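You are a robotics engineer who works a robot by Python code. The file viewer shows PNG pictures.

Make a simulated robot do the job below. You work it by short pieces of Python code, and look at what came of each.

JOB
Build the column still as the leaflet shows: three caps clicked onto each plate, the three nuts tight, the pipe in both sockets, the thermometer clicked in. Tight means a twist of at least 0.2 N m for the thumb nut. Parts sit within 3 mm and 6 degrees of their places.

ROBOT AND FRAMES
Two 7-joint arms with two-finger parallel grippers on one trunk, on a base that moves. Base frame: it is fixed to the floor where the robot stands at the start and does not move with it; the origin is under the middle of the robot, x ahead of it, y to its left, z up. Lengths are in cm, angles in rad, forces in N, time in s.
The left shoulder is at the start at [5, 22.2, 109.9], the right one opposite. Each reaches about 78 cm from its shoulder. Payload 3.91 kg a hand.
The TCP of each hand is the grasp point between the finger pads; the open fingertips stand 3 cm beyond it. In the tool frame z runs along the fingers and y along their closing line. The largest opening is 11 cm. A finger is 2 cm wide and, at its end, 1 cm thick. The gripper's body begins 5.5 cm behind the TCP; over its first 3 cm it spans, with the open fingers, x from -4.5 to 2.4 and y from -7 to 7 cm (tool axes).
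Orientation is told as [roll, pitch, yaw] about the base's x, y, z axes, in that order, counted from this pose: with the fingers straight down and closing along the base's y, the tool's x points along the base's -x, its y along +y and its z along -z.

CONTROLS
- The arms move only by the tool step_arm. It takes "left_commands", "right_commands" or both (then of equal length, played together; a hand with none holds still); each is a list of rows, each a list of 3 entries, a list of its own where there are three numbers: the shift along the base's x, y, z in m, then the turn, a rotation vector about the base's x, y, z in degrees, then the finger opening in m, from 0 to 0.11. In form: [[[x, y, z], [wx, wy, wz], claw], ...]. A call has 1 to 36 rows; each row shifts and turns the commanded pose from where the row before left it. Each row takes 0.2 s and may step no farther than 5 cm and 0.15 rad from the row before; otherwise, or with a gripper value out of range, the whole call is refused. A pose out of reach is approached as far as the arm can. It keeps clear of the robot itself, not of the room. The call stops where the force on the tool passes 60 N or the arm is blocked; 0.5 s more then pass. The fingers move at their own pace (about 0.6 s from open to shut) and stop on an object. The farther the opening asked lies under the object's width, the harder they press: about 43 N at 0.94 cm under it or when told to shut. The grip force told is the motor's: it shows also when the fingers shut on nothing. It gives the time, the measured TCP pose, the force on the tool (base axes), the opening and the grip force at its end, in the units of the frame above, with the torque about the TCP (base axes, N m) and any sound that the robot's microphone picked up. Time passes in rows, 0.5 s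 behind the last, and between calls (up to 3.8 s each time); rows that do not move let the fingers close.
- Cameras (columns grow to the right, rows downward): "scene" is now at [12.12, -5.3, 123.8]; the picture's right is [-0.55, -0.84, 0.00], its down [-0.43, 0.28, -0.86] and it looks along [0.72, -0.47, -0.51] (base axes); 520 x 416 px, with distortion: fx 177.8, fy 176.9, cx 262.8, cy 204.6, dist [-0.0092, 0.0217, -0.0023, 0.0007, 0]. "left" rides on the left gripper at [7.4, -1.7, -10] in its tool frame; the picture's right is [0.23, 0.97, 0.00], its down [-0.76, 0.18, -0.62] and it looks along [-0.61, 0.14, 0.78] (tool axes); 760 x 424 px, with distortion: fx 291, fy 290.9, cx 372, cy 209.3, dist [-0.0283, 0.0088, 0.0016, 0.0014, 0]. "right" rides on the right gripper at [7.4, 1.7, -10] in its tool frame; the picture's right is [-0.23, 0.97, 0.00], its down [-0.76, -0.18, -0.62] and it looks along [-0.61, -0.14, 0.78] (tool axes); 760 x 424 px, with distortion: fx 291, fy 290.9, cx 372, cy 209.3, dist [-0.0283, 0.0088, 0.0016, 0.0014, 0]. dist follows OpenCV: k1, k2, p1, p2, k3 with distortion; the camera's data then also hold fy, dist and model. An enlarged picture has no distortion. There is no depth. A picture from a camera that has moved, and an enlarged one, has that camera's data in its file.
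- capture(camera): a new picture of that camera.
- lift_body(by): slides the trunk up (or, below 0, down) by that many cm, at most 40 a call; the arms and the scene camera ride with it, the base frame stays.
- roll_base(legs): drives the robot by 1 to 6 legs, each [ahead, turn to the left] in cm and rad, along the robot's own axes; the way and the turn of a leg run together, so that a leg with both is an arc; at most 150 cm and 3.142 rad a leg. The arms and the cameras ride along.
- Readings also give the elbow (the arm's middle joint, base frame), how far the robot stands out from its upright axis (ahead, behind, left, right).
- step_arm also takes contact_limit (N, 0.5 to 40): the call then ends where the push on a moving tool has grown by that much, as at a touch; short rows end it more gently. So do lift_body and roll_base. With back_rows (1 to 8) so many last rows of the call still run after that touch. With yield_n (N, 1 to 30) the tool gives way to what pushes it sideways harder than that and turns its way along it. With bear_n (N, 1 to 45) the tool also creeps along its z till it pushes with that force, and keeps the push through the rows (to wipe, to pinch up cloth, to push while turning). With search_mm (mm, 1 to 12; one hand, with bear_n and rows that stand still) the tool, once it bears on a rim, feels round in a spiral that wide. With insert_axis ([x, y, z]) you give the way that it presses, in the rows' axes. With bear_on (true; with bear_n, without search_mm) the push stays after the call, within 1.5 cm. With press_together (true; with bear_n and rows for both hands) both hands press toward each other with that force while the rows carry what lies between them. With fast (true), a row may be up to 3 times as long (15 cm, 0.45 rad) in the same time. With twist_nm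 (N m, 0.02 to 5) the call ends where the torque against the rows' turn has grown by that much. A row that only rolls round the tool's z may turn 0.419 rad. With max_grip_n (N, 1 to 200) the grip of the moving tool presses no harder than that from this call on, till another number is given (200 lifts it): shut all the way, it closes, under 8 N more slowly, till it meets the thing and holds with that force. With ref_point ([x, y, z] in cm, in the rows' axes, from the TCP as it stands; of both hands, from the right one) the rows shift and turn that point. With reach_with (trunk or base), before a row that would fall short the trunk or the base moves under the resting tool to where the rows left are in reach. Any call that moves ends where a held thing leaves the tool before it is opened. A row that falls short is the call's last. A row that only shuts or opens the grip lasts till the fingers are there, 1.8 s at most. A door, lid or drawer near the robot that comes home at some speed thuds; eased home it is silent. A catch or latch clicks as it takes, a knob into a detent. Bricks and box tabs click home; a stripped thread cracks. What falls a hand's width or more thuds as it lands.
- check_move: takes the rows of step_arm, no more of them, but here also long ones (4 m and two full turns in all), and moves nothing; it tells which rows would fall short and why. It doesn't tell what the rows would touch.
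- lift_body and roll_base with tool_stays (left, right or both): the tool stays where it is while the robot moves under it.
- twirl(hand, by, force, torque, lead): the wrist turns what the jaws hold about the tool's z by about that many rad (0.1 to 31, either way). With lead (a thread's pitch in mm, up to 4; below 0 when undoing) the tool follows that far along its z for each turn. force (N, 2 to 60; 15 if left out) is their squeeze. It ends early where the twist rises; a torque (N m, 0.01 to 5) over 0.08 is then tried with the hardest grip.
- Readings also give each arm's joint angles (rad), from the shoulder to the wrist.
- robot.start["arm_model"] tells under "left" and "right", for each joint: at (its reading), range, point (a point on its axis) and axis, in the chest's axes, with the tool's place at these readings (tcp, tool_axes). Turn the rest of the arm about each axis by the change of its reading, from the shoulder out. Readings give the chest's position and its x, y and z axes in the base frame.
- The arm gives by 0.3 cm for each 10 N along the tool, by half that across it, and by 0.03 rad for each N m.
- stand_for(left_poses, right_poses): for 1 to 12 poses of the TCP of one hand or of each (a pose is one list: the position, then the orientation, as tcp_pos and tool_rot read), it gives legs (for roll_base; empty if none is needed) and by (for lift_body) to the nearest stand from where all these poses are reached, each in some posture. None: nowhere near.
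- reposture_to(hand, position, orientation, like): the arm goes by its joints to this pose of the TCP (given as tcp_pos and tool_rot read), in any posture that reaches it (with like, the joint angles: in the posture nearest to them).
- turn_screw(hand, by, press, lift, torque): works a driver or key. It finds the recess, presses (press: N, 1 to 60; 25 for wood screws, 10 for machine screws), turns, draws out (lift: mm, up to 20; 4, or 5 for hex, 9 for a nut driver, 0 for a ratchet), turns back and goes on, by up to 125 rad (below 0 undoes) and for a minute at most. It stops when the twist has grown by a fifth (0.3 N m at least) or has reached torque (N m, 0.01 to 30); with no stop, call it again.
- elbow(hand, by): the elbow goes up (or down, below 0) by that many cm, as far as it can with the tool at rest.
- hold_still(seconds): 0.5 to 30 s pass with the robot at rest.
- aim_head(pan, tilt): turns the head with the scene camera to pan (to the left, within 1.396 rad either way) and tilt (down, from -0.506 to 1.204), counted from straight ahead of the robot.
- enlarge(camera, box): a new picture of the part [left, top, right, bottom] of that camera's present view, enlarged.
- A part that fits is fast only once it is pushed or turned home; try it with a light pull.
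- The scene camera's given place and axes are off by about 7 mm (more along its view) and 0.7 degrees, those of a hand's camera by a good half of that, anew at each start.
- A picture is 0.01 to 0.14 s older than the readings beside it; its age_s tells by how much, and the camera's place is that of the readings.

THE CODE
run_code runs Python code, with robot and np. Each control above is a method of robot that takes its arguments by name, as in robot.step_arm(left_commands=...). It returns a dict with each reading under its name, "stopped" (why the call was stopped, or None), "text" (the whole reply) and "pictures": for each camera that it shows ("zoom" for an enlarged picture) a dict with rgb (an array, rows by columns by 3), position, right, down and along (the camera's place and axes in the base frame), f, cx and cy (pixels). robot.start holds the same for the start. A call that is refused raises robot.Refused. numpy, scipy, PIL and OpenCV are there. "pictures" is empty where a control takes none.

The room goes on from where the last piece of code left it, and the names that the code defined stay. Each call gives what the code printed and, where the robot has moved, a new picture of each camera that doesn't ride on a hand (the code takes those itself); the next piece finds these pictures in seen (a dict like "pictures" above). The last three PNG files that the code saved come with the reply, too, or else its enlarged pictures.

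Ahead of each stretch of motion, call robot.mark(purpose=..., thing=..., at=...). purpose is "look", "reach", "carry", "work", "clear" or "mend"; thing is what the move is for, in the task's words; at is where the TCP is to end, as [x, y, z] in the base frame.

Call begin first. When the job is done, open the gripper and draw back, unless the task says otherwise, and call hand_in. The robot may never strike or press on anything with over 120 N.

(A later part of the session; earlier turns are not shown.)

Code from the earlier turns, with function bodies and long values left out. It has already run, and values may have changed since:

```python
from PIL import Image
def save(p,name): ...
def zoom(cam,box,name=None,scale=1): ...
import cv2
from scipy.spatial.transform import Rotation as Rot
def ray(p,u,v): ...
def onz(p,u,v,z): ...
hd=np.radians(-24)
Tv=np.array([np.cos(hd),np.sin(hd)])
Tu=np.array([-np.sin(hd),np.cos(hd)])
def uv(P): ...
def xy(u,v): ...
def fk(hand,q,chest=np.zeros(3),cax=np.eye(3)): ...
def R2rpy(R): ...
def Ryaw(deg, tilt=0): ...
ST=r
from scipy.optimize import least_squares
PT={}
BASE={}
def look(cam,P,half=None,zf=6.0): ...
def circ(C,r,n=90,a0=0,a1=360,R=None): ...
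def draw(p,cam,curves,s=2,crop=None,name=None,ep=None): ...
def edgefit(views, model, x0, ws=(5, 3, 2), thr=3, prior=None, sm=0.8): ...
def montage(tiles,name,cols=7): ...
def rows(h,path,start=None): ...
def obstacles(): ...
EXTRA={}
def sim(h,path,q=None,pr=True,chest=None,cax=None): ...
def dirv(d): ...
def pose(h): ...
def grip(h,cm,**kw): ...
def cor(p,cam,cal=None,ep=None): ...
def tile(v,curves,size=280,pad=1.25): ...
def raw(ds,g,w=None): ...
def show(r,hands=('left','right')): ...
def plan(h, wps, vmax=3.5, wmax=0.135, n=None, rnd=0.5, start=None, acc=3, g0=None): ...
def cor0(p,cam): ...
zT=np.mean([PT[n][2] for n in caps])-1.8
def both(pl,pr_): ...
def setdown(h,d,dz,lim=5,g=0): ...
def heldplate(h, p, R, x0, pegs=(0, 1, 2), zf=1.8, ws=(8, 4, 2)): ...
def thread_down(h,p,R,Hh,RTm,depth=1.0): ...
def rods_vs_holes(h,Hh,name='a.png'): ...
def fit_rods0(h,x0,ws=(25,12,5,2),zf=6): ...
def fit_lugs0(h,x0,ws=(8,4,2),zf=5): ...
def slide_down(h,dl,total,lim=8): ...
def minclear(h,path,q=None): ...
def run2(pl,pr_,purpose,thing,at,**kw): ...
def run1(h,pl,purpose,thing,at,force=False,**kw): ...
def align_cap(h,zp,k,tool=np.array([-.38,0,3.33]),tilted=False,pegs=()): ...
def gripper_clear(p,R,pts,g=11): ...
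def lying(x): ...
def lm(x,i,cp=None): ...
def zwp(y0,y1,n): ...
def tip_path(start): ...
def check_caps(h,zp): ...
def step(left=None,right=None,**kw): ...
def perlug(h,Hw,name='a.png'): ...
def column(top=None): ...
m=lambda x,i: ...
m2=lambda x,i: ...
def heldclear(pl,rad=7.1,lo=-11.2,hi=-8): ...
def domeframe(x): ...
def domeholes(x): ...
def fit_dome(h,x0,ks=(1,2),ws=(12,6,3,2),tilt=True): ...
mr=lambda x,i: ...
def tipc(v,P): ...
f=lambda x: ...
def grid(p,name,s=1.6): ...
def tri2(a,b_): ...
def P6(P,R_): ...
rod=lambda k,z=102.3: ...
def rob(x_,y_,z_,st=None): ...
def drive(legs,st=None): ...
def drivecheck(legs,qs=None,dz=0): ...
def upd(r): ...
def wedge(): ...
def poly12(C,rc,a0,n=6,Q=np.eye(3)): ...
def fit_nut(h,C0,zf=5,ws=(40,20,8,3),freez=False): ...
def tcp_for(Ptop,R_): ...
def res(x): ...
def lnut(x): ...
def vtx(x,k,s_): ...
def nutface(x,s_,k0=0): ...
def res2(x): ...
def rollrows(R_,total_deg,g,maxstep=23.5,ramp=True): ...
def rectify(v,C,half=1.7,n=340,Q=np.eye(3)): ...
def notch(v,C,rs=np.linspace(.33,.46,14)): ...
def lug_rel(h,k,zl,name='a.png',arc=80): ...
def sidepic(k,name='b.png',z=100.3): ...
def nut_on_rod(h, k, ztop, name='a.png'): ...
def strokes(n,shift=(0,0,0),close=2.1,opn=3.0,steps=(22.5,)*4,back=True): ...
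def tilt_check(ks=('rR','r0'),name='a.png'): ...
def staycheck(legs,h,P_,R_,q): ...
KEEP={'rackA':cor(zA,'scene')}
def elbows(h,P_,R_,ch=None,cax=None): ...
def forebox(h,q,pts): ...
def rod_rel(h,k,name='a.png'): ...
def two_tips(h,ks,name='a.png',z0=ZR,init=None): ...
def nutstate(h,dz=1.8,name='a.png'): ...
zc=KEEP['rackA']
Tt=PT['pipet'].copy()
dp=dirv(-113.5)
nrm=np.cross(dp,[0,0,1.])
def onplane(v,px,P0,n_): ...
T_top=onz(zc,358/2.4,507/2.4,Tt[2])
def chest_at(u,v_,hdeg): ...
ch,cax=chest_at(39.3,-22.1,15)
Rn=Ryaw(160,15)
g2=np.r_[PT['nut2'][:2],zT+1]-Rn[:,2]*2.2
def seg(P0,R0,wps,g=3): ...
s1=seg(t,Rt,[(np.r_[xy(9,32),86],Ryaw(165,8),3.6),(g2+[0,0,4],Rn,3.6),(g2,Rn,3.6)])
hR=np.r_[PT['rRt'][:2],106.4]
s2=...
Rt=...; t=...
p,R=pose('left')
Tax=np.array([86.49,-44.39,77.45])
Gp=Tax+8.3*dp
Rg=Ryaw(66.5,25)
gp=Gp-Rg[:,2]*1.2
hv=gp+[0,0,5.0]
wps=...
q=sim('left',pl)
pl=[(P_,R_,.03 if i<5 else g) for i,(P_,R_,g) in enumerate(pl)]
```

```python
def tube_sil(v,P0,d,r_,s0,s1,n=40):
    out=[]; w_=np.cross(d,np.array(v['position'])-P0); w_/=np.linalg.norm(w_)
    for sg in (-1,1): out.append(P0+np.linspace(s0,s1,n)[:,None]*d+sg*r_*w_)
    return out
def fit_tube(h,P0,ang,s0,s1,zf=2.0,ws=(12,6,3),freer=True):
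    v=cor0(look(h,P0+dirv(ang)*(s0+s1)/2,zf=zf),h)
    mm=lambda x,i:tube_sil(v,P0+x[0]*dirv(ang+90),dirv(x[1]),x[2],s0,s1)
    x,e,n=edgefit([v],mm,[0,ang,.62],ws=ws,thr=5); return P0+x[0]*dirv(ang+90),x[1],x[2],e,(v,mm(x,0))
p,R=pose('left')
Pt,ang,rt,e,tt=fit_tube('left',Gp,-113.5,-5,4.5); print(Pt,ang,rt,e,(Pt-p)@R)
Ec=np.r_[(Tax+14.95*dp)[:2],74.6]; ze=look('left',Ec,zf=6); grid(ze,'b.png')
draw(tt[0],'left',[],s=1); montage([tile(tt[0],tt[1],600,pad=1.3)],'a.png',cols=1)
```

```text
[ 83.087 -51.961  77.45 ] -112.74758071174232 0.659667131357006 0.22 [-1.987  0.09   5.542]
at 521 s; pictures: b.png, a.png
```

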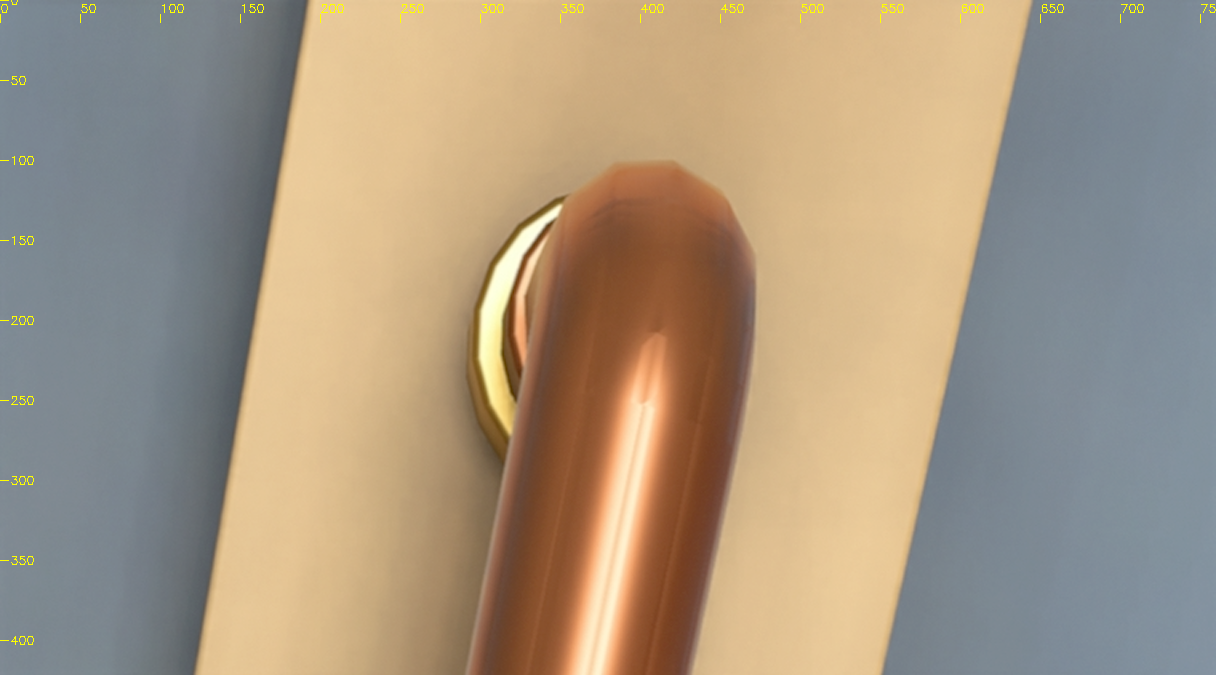

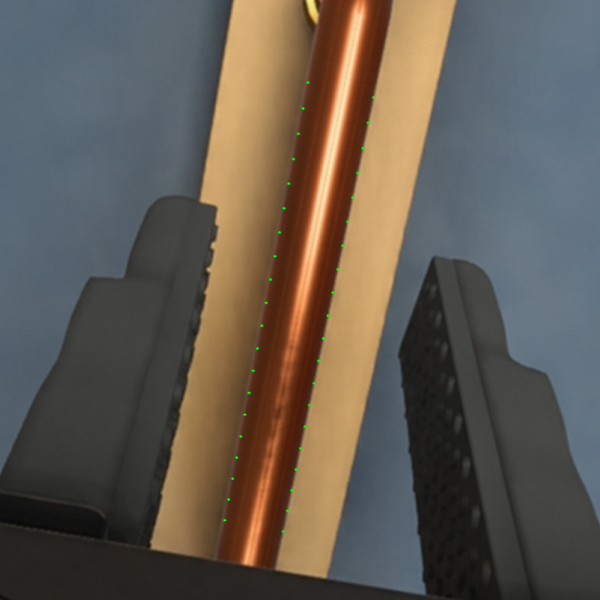

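```python
zec=cor0(ze,'left'); pts=np.array([onz(zec,a/1.6,b_/1.6,74.6) for a,b_ in [(566,196),(525,220),(494,257),(475,305),(468,355)]])
dp=dirv(ang)
s=least_squares(lambda x:np.linalg.norm(pts[:,:2]-(Pt+x[0]*dp)[:2],axis=1)-x[1],[6.6,.9]); print('collar along',s.x,s.fun.round(3))
Eax=Pt+s.x[0]*dp; print(Eax,np.linalg.norm((Eax-Tax)[:2]))
Rg=Ryaw(ang+180,25); gp=Pt-Rg[:,2]*1.2
pl=plan('left',[(gp+[0,0,1.5],Rg,2.8,1.8),(gp,Rg,2.4,1.0)]); pl.append(pl[-1])
r=step(left=rows('left',pl),contact_limit=5); show(r,['left'])
p,R=pose('left'); Pt2,ang2,rt,e,tt=fit_tube('left',Pt,ang,-2.5,4.5,zf=1.6); print(Pt2,ang2,rt,e,(Pt2-p)@R,np.degrees(R2rpy(R)))
save(BASE['left'],'a.png')
```

```text
collar along [6.609 0.991] [ 0.007 -0.    -0.007 -0.011  0.011]
[ 80.532 -58.056  77.45 ] 14.908866803495659
left tcp [83.25, -51.84, 78.79] rot [ 0.   24.98 67.21] F [0.0, 0.0, -0.4] T [0.01, -0.01, 0.04] gap 2.43 gf 0.1 
   q [1.848, 1.194, -2.135, 1.456, -1.145, 0.925, -0.691] elbow [79.88, -17.67, 103.8]
['time_s: 523.2'] chest z 101.38
[ 83.182 -52.001  77.45 ] -112.7422561229222 0.6613024688274698 0.25 [-0.244 -0.028  1.182] [-0.011 24.946 67.379]
at 523 s; pictures: scene, a.png
```

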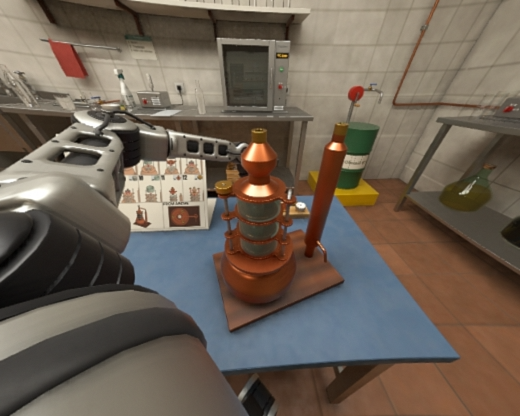

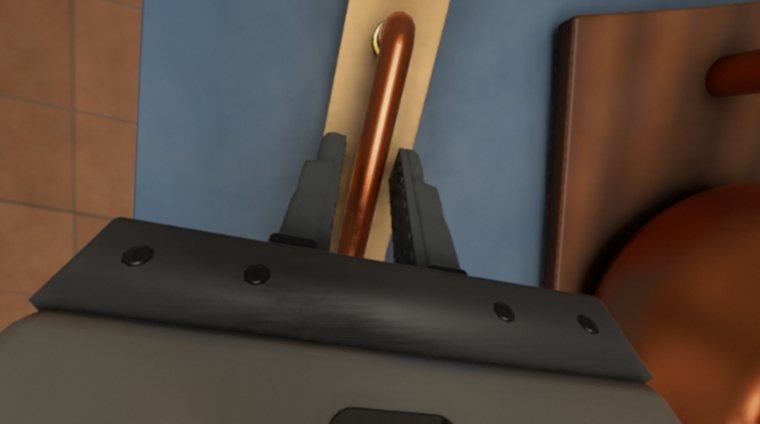

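```python
r=grip('left',0,max_grip_n=200)
def fit_collar(h,C0,name='a.png',rng=(-35,50),r0=.99):
    v=cor0(look(h,C0,zf=6),h); p,R=pose(h); yw=np.degrees(np.arctan2(R[1,1],R[0,1])); a_=np.radians(yw+180+np.linspace(*rng,40))
    mm=lambda x,i:[np.r_[x[:2],C0[2]]+r0*np.c_[np.cos(a_),np.sin(a_),0*a_]]
    x,e,n=edgefit([v],mm,C0[:2],ws=(12,6,3),thr=5); montage([tile(v,mm(x,0),500,pad=2.2)],name,cols=1); return np.r_[x,C0[2]],e
p,R=pose('left'); Pt2,ang2,rt,e,tt=fit_tube('left',Pt2,ang,-2.5,4.5,zf=1.6)
Ec,e2=fit_collar('left',np.r_[(Pt2+6.6*dirv(ang2))[:2],74.6]); print(Pt2,ang2,Ec,e2,(Ec-Pt2)@dirv(ang2),(Ec-Pt2)@dirv(ang2+90))
KEEP['pipe_ref']=BASE['left']['rgb'].copy()
sE=(Ec-Pt2)@dirv(ang2)
pipeT=dict(E=(np.r_[(Pt2+sE*dirv(ang2))[:2],74.1]-p)@R, T=(np.r_[(Pt2+(sE-15.0)*dirv(ang2))[:2],74.1]-p)@R, d=dirv(ang2)@R, up=np.array([0,0,1.])@R, G=(Pt2-p)@R); print(pipeT)
robot.mark(purpose='carry',thing='pipe',at=[float(x) for x in np.r_[xy(64,22),97]])
r=step(left=raw([(0,0,.15),(0,0,.3),(0,0,.5),(0,0,.7),(0,0,.9),(0,0,1.0)],0),contact_limit=20); show(r,['left'])
save(BASE['left'],'b.png'); save(look('scene',np.r_[xy(27,42),78],zf=6),'c.png')
```

```text
left tcp [83.25, -51.85, 78.79] rot [ 0.   24.98 67.21] F [0.5, 0.6, -0.4] T [0.0, 0.01, 0.01] gap 1.29 gf 43.2 
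   q [1.848, 1.194, -2.135, 1.456, -1.145, 0.925, -0.693] elbow [79.88, -17.67, 103.8]
['time_s: 523.9', 'left_mean force: [-0.06, -0.19, -0.16]', 'right_mean force: [0.5, -0.03, -0.05]'] chest z 101.38
[ 83.147 -51.986  77.45 ] -112.24242646382898 [ 80.59  -58.188  74.6  ] 0.49 6.707925651612345 -0.019551302090128404
{'E': array([ 4.421, -0.031,  7.057]), 'T': array([-9.18 ,  0.067,  0.73 ]), 'd': array([ 0.907, -0.007,  0.422]), 'up': array([ 0.422, -0.   , -0.907]), 'G': array([-0.248,  0.012,  1.19 ])}
left tcp [83.24, -51.7, 82.19] rot [ 0.   24.98 67.21] F [1.0, 0.2, -1.8] T [-0.01, 0.05, 0.01] gap 1.29 gf 43.1 
   q [1.916, 1.211, -2.101, 1.473, -1.162, 1.018, -0.656] elbow [80.16, -16.96, 104.85]
['time_s: 525.8'] chest z 101.38
at 526 s; pictures: scene, a.png, b.png, c.png
```

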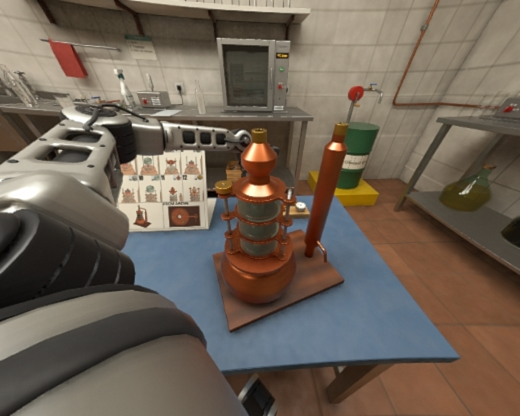

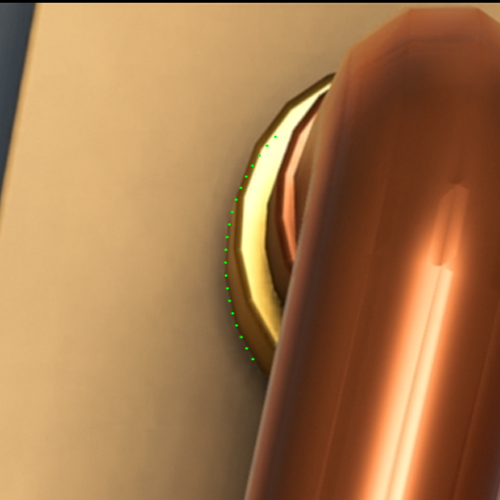

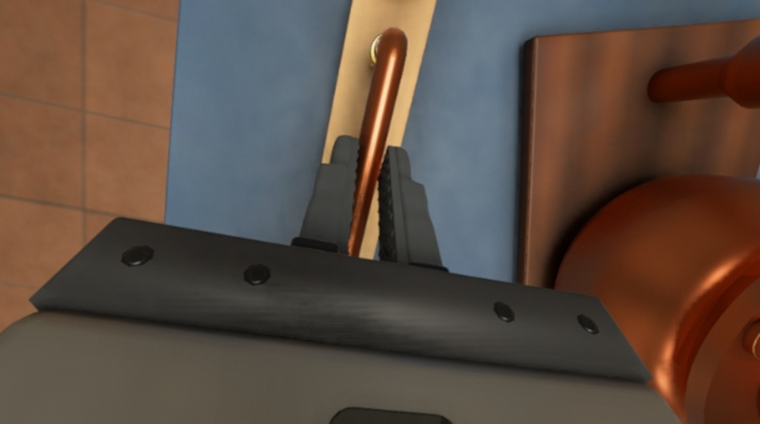

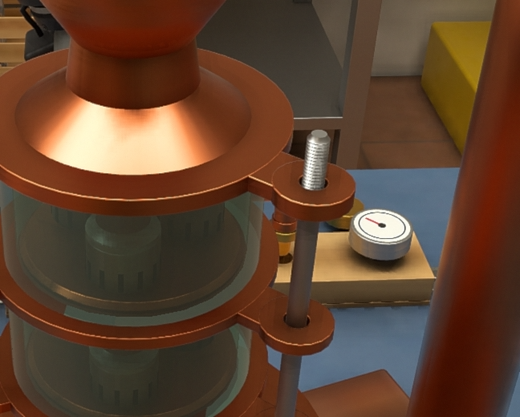

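```python
def fit_held_tube(h,th0=0,z0=1.3,name='a.png',srng=(1.8,5.0)):
    # tube in the tool's x-z plane; th = extra pitch (deg) against the grasp, z = depth at x=0
    p,R=pose(h); v=cor0(look(h,p+R@np.array([1,0,2.]),zf=1.6),h)
    def geo(x):
        a_=np.radians(25+x[0]); d=R@np.array([np.cos(a_),x[3],np.sin(a_)]); return p+R@np.array([0,x[2],x[1]]),d/np.linalg.norm(d)
    mm=lambda x,i:tube_sil(v,*geo(x),.66,*srng)
    x,e,n=edgefit([v],mm,[th0,z0,0,0],ws=(10,5,3),thr=5,prior=[100,1,.01,.002]); montage([tile(v,mm(x,0),600,pad=1.8)],name,cols=1); return x,e
print(fit_held_tube('left',10))
zs=look('scene',np.r_[xy(25,42),76],zf=6); Image.fromarray(cv2.resize(zs['rgb'][130:330,180:400],None,fx=5,fy=5,interpolation=cv2.INTER_CUBIC)).save('b.png')
save(look('left',Ec+[0,0,2],zf=5),'c.png')
```

```text
(array([-2.874,  2.809, -0.041,  0.   ]), 0.2)
at 526 s; pictures: a.png, b.png, c.png
```

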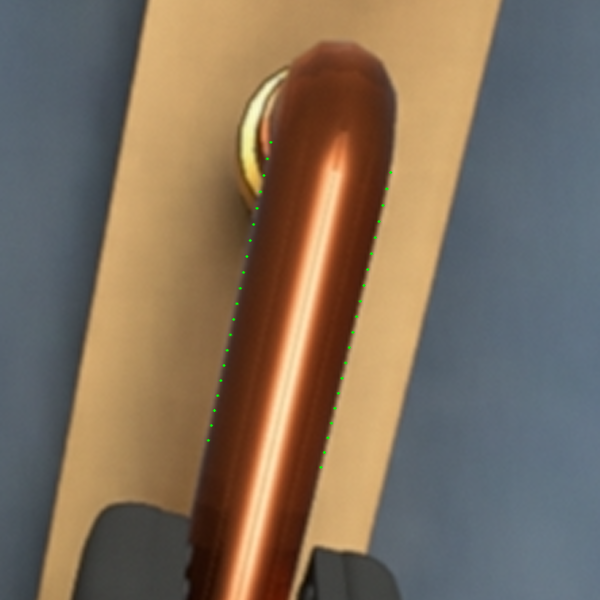

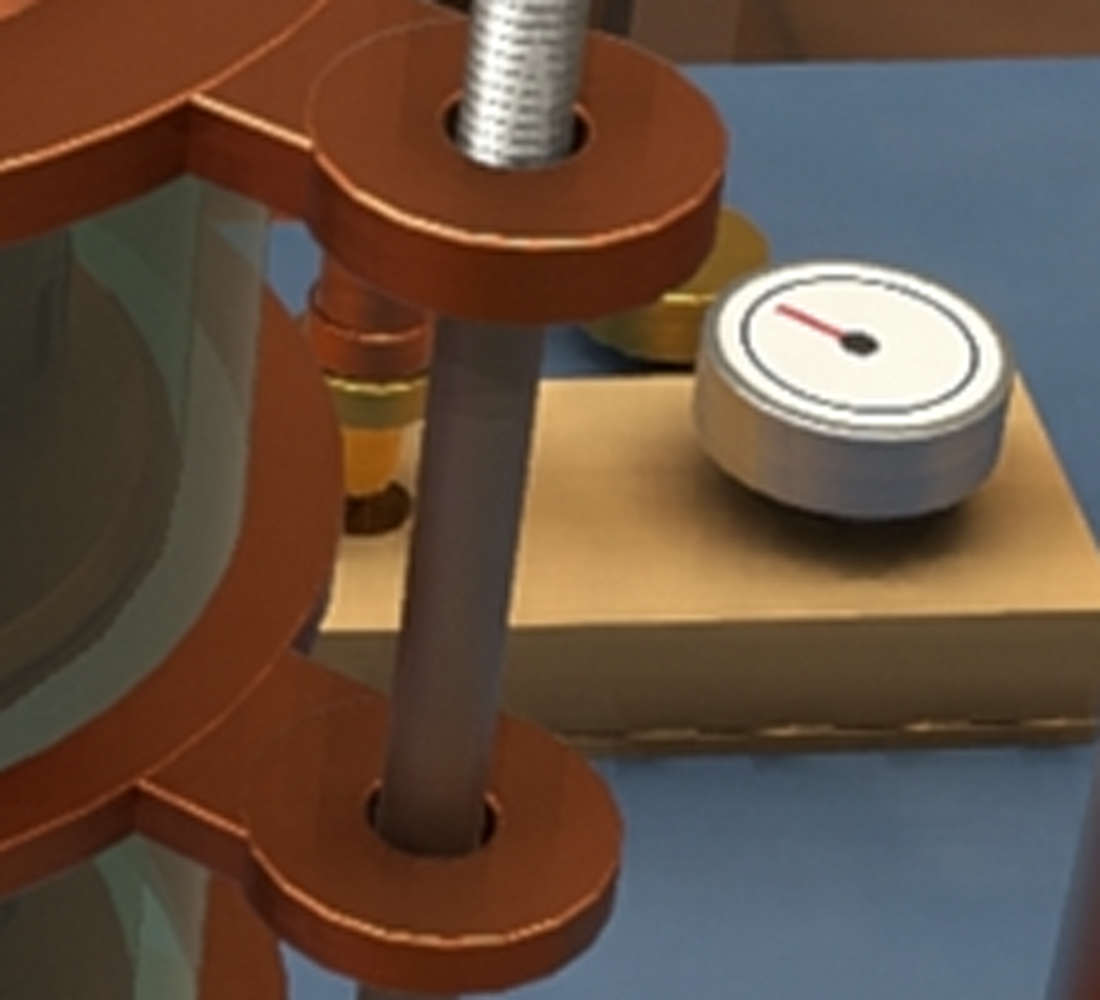

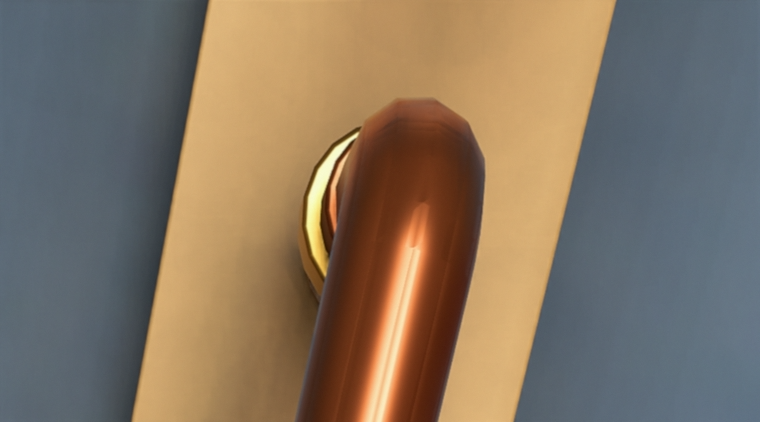

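```python
robot.mark(purpose='mend',thing='pipe',at=[83.25,-51.85,78.3])
z0=ST['left_tcp_pos'][2]
r=step(left=raw([(0,0,-.2),(0,0,-.3),(0,0,-.3),(0,0,-.3),(0,0,-.25),(0,0,-.2)]+[(0,0,-.12)]*6,0),contact_limit=6); show(r,['left']); print('down',z0-r['left_tcp_pos'][2])
print(fit_held_tube('left',0,2.8))
zs=look('scene',np.r_[xy(25,42),76],zf=6); Image.fromarray(cv2.resize(zs['rgb'][130:330,180:400],None,fx=4,fy=4,interpolation=cv2.INTER_CUBIC)).save('b.png')
```

```text
left tcp [83.21, -51.75, 80.3] rot [-0.11 24.98 67.21] F [-0.7, 1.3, 3.6] T [0.05, -0.04, 0.02] gap 1.29 gf 42.6 
   q [1.869, 1.206, -2.105, 1.468, -1.164, 0.97, -0.672] elbow [79.88, -17.09, 104.01]
['time_s: 528.4'] chest z 101.39
down 1.8900000000000006
(array([-1.654,  3.062,  0.002,  0.   ]), 0.22)
at 528 s; pictures: scene, a.png, b.png
```

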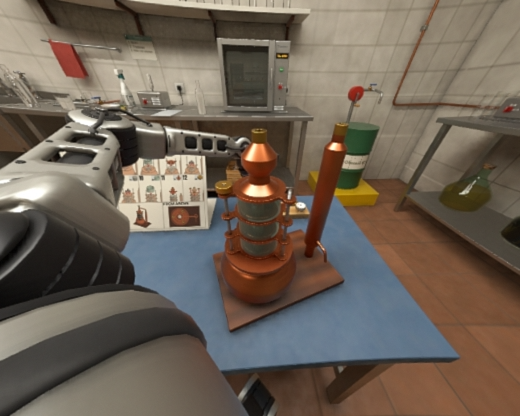

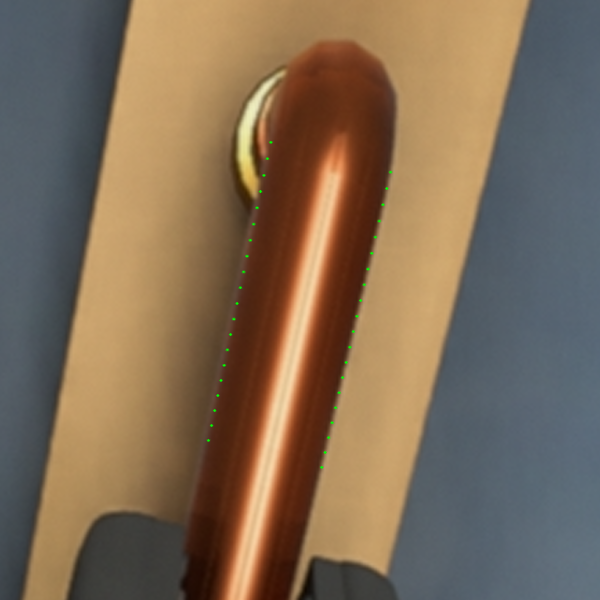

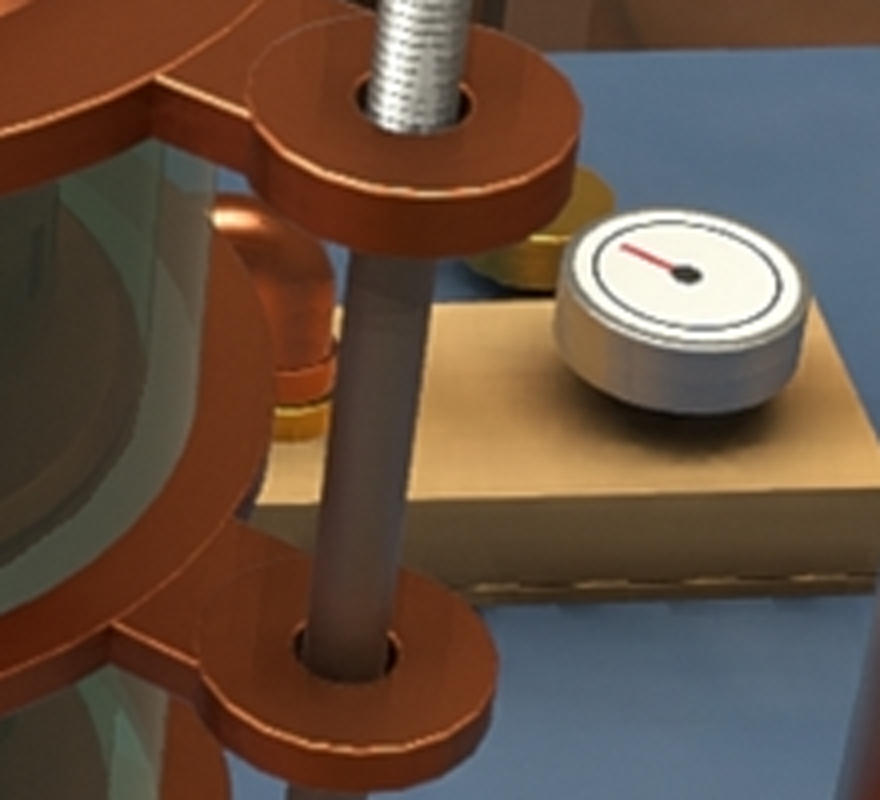

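```python
d=-1.0*dp+np.array([0,0,-1.85])
r=step(left=raw([(0,0,0)],2.3)+raw([d*.3,d*.45,d*.25,(0,0,0)],2.3)); show(r,['left'])
p,R=pose('left'); Pt2,ang2,rt,e,tt=fit_tube('left',Pt,ang,-3.0,4.0,zf=1.6); print(ang2,rt,(Pt2-p)@R,np.degrees(R2rpy(R)))
w=ang2+180-np.degrees(R2rpy(R))[2]; dy=((Pt2-p)@R)[1]*R[:,1]
r=step(left=[[[float(x)/100 for x in dy],[0,0,float(w)],.02]]+raw([(0,0,0)],0),max_grip_n=200); show(r,['left'])
def tubestate(name='a.png'):
    x,e=fit_held_tube('left',0,1.0,name=name,srng=(2.2,5.5)); im=BASE['left']['rgb']; return x.round(2),e
print('closed',tubestate()); KEEP['pipe_ref']=zoom('left',[330,0,470,78])['rgb']
r=step(left=raw([(0,0,.15),(0,0,.2),(0,0,.15),(0,0,0),(0,0,0)],0),contact_limit=10); show(r,['left']); print('lifted',tubestate())
Image.fromarray(np.vstack([KEEP['pipe_ref'],zoom('left',[330,0,470,78])['rgb']])).save('b.png')
```

```text
left tcp [83.48, -50.92, 78.13] rot [ 0.   24.98 67.21] F [0.2, 0.0, -0.9] T [0.02, 0.0, 0.01] gap 2.31 gf 0.1 
   q [1.822, 1.225, -2.11, 1.47, -1.164, 0.927, -0.702] elbow [79.74, -16.29, 103.27]
['time_s: 530.4'] chest z 101.38
-113.0600741467781 0.6667473139028188 [ 0.917 -0.035  1.226] [-0.025 24.905 67.416]
left tcp [83.5, -50.9, 78.11] rot [-0.06 25.1  66.98] F [0.3, 0.7, -0.2] T [0.02, 0.02, 0.05] gap 1.33 gf 43.1 
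   q [1.82, 1.225, -2.107, 1.466, -1.159, 0.93, -0.714] elbow [79.74, -16.29, 103.27]
['time_s: 531.1'] chest z 101.38
closed (array([-0.53,  0.75, -0.01, -0.  ]), 0.22)
left tcp [83.65, -50.82, 78.69] rot [ 0.   24.98 66.86] F [-0.2, -0.5, -1.7] T [0.0, 0.02, -0.01] gap 1.33 gf 43.2 
   q [1.831, 1.229, -2.103, 1.47, -1.162, 0.944, -0.709] elbow [79.94, -16.33, 103.27]
['time_s: 532.3', 'left_mean force: [0.02, 0.06, -1.51]', 'right_mean force: [-0.15, 0.3, 0.12]'] chest z 101.38
lifted (array([-0.46,  0.64, -0.03,  0.  ]), 0.23)
at 532 s; pictures: scene, a.png, b.png
```

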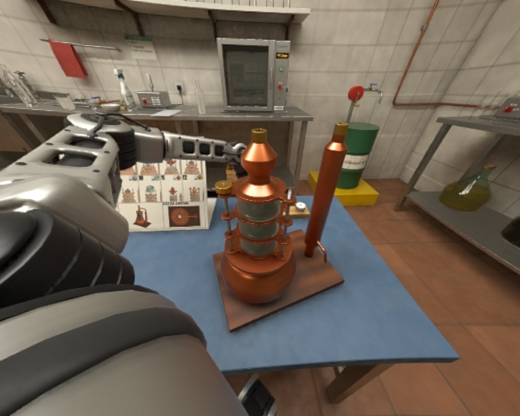

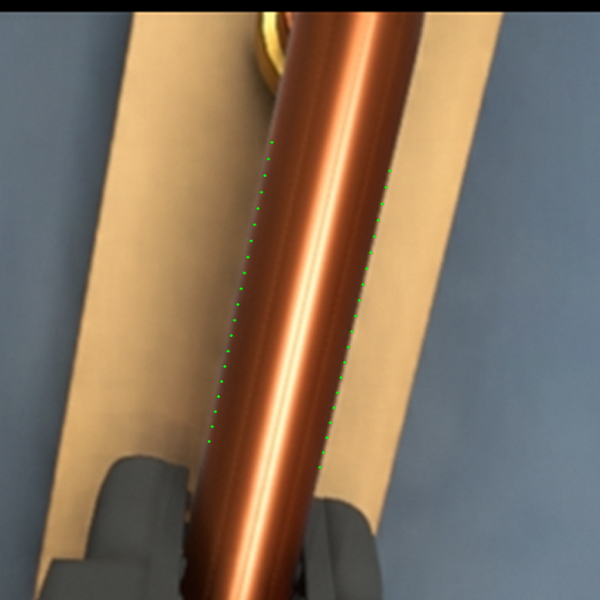

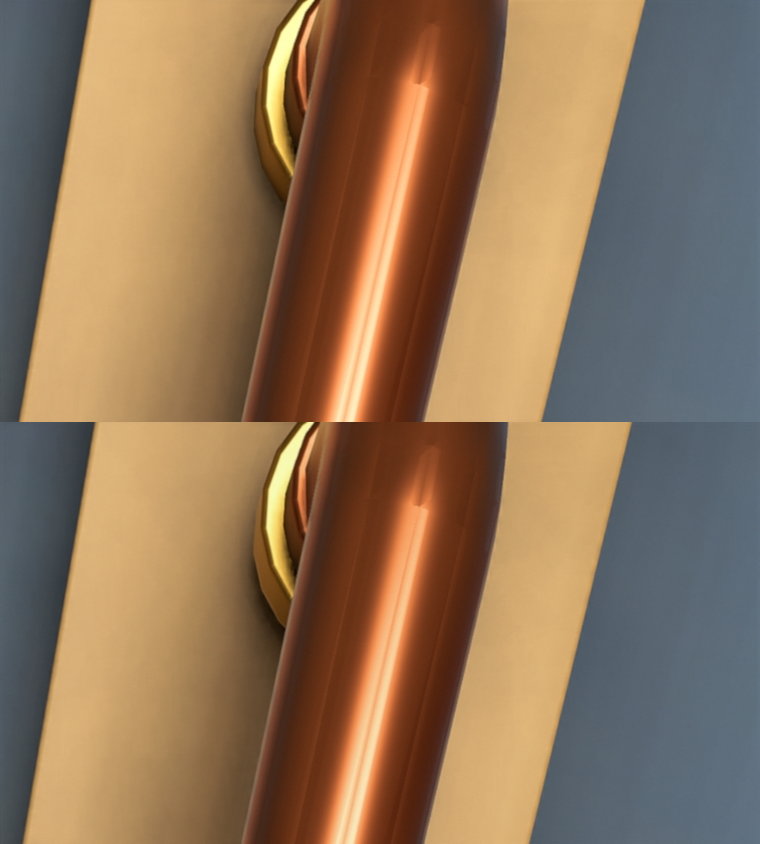

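```python
robot.mark(purpose='carry',thing='pipe',at=[float(x) for x in np.r_[xy(64,22),97]])
r=step(left=raw([(0,0,.25),(0,0,.4),(0,0,.5),(0,0,.5),(0,0,.5),(0,0,.5),(0,0,.4)],0),contact_limit=10); show(r,['left']); print('lifted',tubestate())
Image.fromarray(np.vstack([KEEP['pipe_ref'],zoom('left',[330,0,470,78])['rgb']])).save('b.png')
zs=look('scene',np.r_[xy(25,42),76],zf=6); Image.fromarray(cv2.resize(zs['rgb'][100:330,180:400],None,fx=4,fy=4,interpolation=cv2.INTER_CUBIC)).save('c.png')
```

```text
left tcp [83.65, -50.9, 81.7] rot [ 0.   24.98 66.86] F [-0.4, 0.0, -0.8] T [-0.01, 0.03, -0.03] gap 1.33 gf 43.0 
   q [1.888, 1.243, -2.072, 1.484, -1.178, 1.026, -0.679] elbow [79.88, -16.05, 103.72]
['time_s: 534.1'] chest z 101.38
lifted (array([-0.16,  0.28, -0.08, -0.  ]), 0.24)
at 534 s; pictures: scene, a.png, b.png, c.png
```

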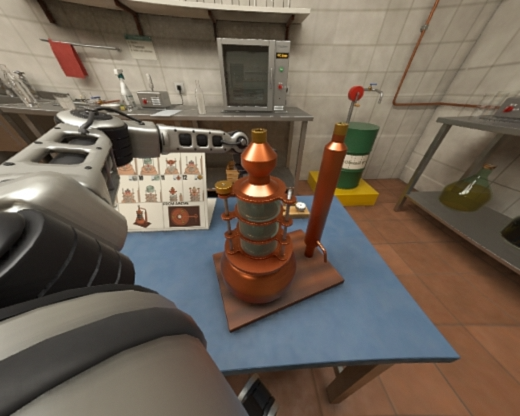

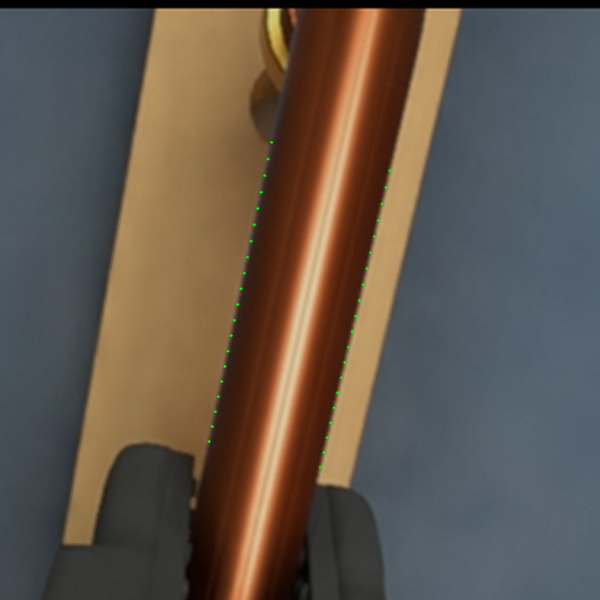

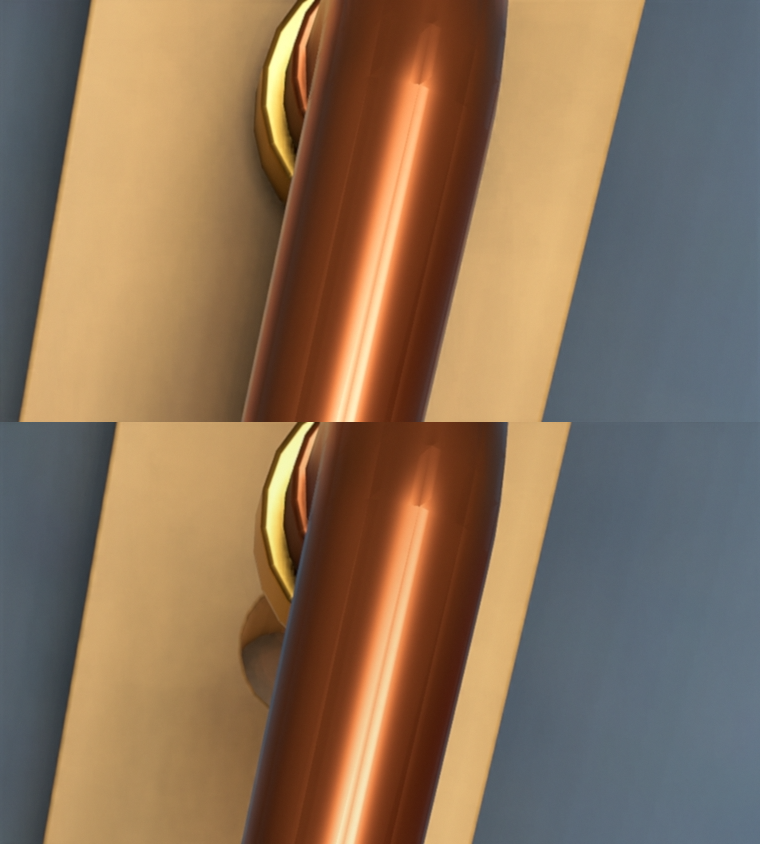

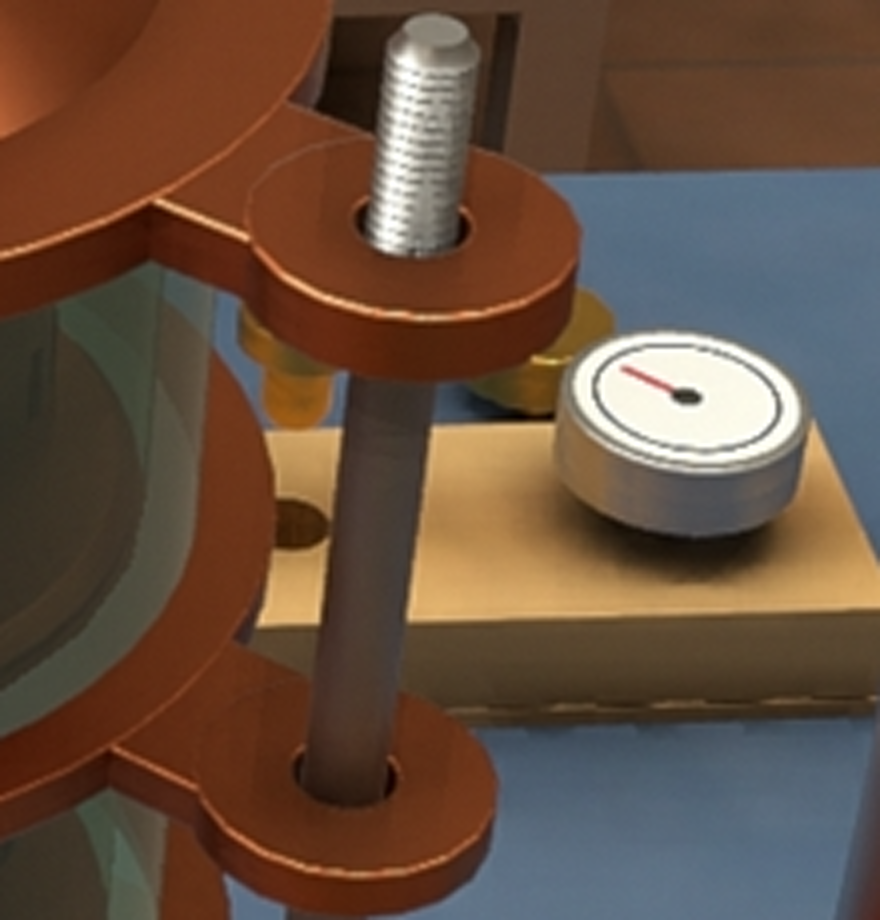

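```python
Eb=np.r_[(Pt+6.65*dirv(ang))[:2],74.1]; E_=(Eb-p)@R; E_[1]=0; d_=np.array([np.cos(np.radians(25)),0,np.sin(np.radians(25))]); up_=np.array([d_[2],0,-d_[0]])
pipeT=dict(E=E_,T=E_-15.0*d_,d=d_,up=up_); print(pipeT)
def pipepts(P_,R_):
    E=P_+R_@pipeT['E']; T=P_+R_@pipeT['T']; u_=R_@pipeT['up']
    return np.vstack([E+u_*z_ for z_ in np.linspace(-1.4,3.3,6)]+[T+u_*z_ for z_ in np.linspace(-1.4,6.1,9)]+[E+(T-E)*s_+u_*3.35 for s_ in np.linspace(0,1,16)])
def pipeclear(pl,skip=('pipe',)):
    O=obstacles(); out={}
    for k,(pts,r0) in O.items():
        if k in skip: continue
        dm=[np.linalg.norm(pipepts(P_,R_)[:,None]-pts[None],axis=2).min()-r0-1.0 for P_,R_,g in pl]
        if min(dm)<6: out[k]=(round(min(dm),1),int(np.argmin(dm)))
    print('pipe clearance',out)
EXTRA.pop('pipe',None)
p,R=pose('left'); pk=np.r_[xy(61,25),96]; Rk=Ryaw(75,25)
wps=[(p+np.r_[1*Tu-2*Tv,5],R,0,2.5),(np.r_[xy(43,33.5),93],Ryaw(69,25),0,3.2),(pk,Rk,0,3.2)]
pl=plan('left',wps,g0=0); q=sim('left',pl); pipeclear(pl)
legs=[[0,1.03]]
staycheck(legs,'left',pk,Rk,q); drivecheck(legs,{'left':q})
r=run1('left',pl,'carry','pipe',pk)
Image.fromarray(np.vstack([KEEP['pipe_ref'],zoom('left',[330,0,470,78])['rgb']])).save('b.png')
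save(look('scene',pk-[0,0,2],zf=2.5),'a.png')
```

```text
{'E': array([5.537, 0.   , 7.064]), 'T': array([-8.057,  0.   ,  0.725]), 'd': array([0.906, 0.   , 0.423]), 'up': array([ 0.423,  0.   , -0.906])}
left rows 16 ikerr 0.0001 qend [ 2.123  2.189 -1.34   2.054 -1.211  1.987 -0.615] elbow [68.923  6.058 93.541] 
  qmin [ 1.904  1.254 -2.07   1.499 -1.324  1.042 -0.667] qmax [ 2.346  2.189 -1.34   2.069 -1.187  1.987 -0.447] 
  close: {}
pipe clearance {'therm': (np.float64(3.5), 0)}
ikerr 0.0 qmin [ 1.864  0.538 -1.685  1.325 -1.209  1.413 -0.883] qmax [ 2.116  2.071 -1.424  2.042 -1.008  1.904 -0.593] elbow [81.7 -1.8] 108.9 {}
end [ 39.3 -22.1] 14.9 hip v max -8.5 leg dist [42.1 79.4] n 13 {}
left 16 {} q [ 2.123  2.189 -1.34   2.054 -1.211  1.987 -0.615] elbow [68.923  6.058 93.541]
every row is in reach
left tcp [79.4, -18.84, 96.01] rot [-0.17 25.1  75.  ] F [-0.2, 0.8, -1.3] T [0.03, 0.01, 0.01] gap 1.33 gf 43.0 
   q [1.897, 2.222, -1.248, 2.053, -1.15, 1.85, -0.67] elbow [67.56, 7.96, 96.45]
['time_s: 537.8'] chest z 101.28
at 538 s; pictures: scene, b.png, a.png
```

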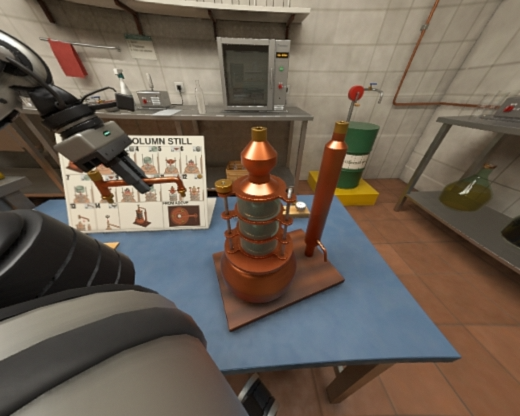

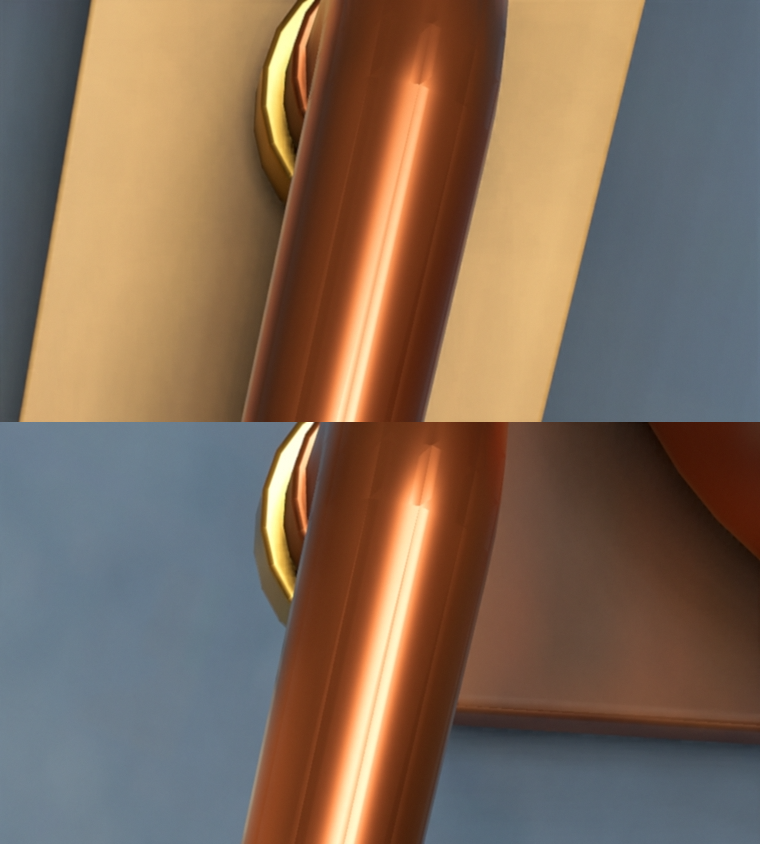

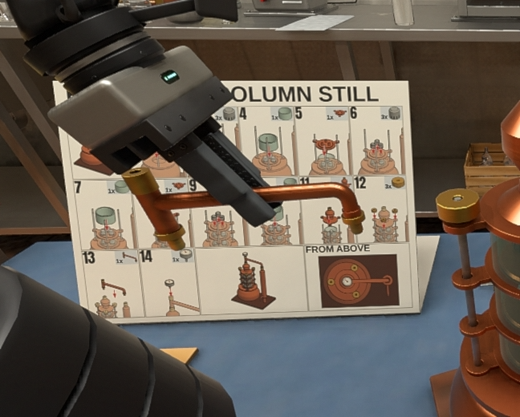

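```python
p,R=pose('left'); KEEP['pipeside']=(p,R,[cor(look('scene',p+R@pipeT[k],zf=6),'scene') for k in ('T','E')])
ts=[]
for v,k in zip(KEEP['pipeside'][2],('T','E')):
    C_=p+R@pipeT[k]; ts.append(tile(v,[circ(C_,.95,40),circ(C_+[0,0,-1.3],.4,20),circ(C_+[0,0,3.35],.1,8)],600,pad=1.5))
montage(ts,'a.png',cols=2)
robot.mark(purpose='reach',thing='thumb nut',at=[float(x) for x in np.r_[PT['nut2'][:2],75.2]])
r=upd(robot.roll_base(legs=legs,tool_stays='left')); show(r); print(r['robot x, y, heading'],uv(r['robot x, y, heading']),np.degrees(r['robot x, y, heading'][2]-hd))
r=upd(robot.aim_head(pan=-0.45,tilt=0.55))
```

```text
left tcp [79.37, -19.59, 95.93] rot [ 0.17 25.1  74.31] F [-0.8, 0.0, 0.0] T [-0.01, 0.01, 0.01] gap 1.33 gf 43.0 
   q [1.737, 0.546, -1.445, 1.34, -1.152, 1.513, -0.822] elbow [64.44, 10.13, 106.05]
right tcp [45.63, -64.11, 94.83] rot [  0.06  -0.46 178.48] F [0.1, 0.1, -0.3] T [0.01, -0.03, 0.05] gap 4.04 gf 0.1 
   q [1.834, 1.728, -1.323, 2.192, -1.292, 2.009, 0.367] elbow [20.79, -70.85, 101.44]
['time_s: 546.9'] chest z 101.52
[27.62, -19.4, -0.176] [ 39.244 -22.026] 13.915942805697513
at 549 s; pictures: scene, a.png
```

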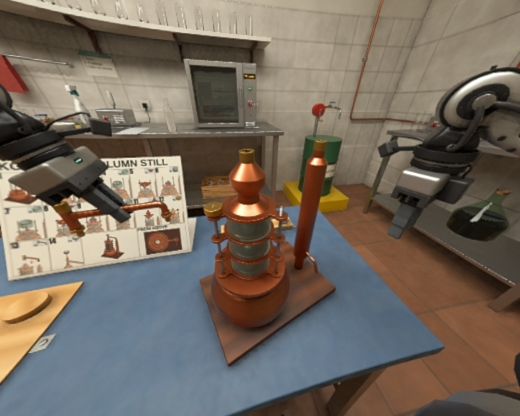

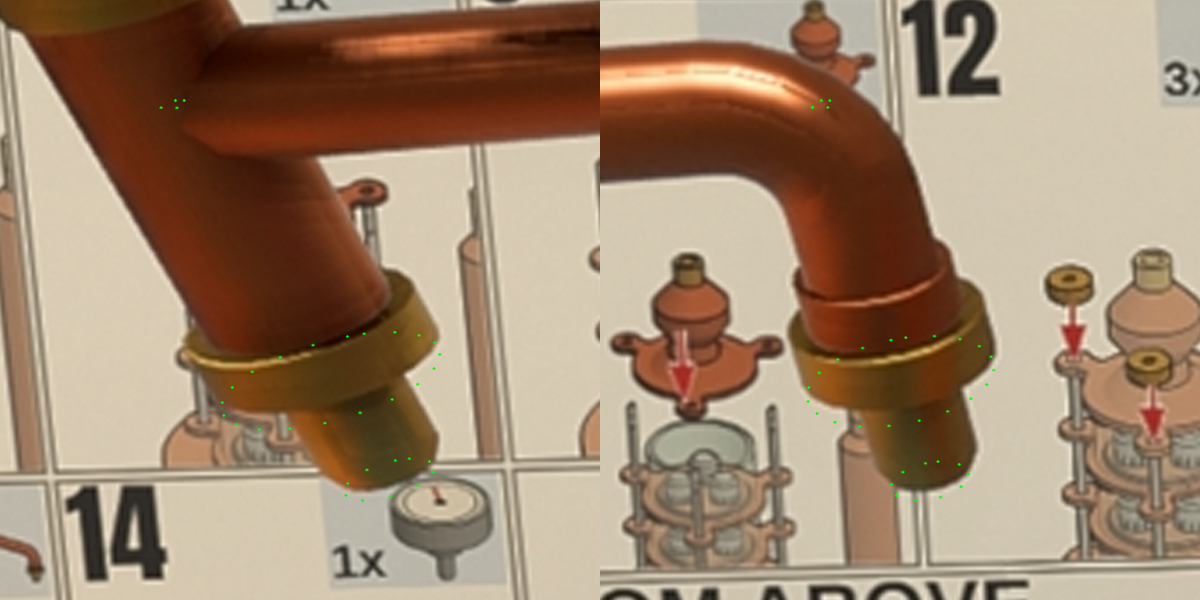

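```python
p,R=pose('right'); n2=np.r_[PT['nut2'][:2],zT+1.47]
Rn=Ryaw(158,15); g2=np.r_[n2[:2],zT+1.02]-Rn[:,2]*2.22; hv=g2+np.r_[-1.0*Tu,5.0]
wps=[(np.r_[xy(8,31),87],Ryaw(168,9),3.8,4),(np.r_[xy(14,44),82],Ryaw(160,14),3.8,3.2),(hv,Rn,3.8,2.2)]
pl=plan('right',wps); q=sim('right',pl)
r=run1('right',pl,'reach','thumb nut',g2,max_grip_n=200)
save(BASE['right'],'b.png')
xn,e,tn=fit_nut('right',n2); print(xn,e,uv(xn))
Ct=np.r_[xn[:2],n2[2]]
Image.fromarray(np.hstack([tile(tn[0],tn[1],500,pad=1.8),rectify(tn[0],Ct,.6,n=500)])).save('a.png')
```

```text
right rows 16 ikerr 0.0047 qend [ 1.503  0.661 -1.54   0.856 -1.71   1.287  0.418] elbow [ 50.123 -63.084  99.897] 
  qmin [ 1.503  0.661 -1.54   0.856 -1.71   1.287  0.364] qmax [ 1.801  1.715 -1.307  2.176 -1.306  1.987  0.443] 
  close: {('cond', 'fore'): (3.2, 15), ('therm', 'fing'): (2.2, 11)}
right 16 {('therm', 'fing'): (2.2, 11)} q [ 1.503  0.661 -1.54   0.856 -1.71   1.287  0.418] elbow [ 50.123 -63.084  99.897]
every row is in reach
right tcp [83.29, -66.32, 80.03] rot [  0.    14.95 158.08] F [-0.5, -0.7, -0.6] T [-0.01, -0.01, -0.05] gap 3.87 gf 0.2 
   q [1.457, 0.66, -1.492, 0.857, -1.749, 1.279, 0.417] elbow [49.91, -63.11, 100.12]
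['time_s: 552.3'] chest z 102.7
[ 84.459 -65.787  25.082   1.292   0.34 ] 0.34 [19.985 48.766]
at 552 s; pictures: scene, b.png, a.png
```

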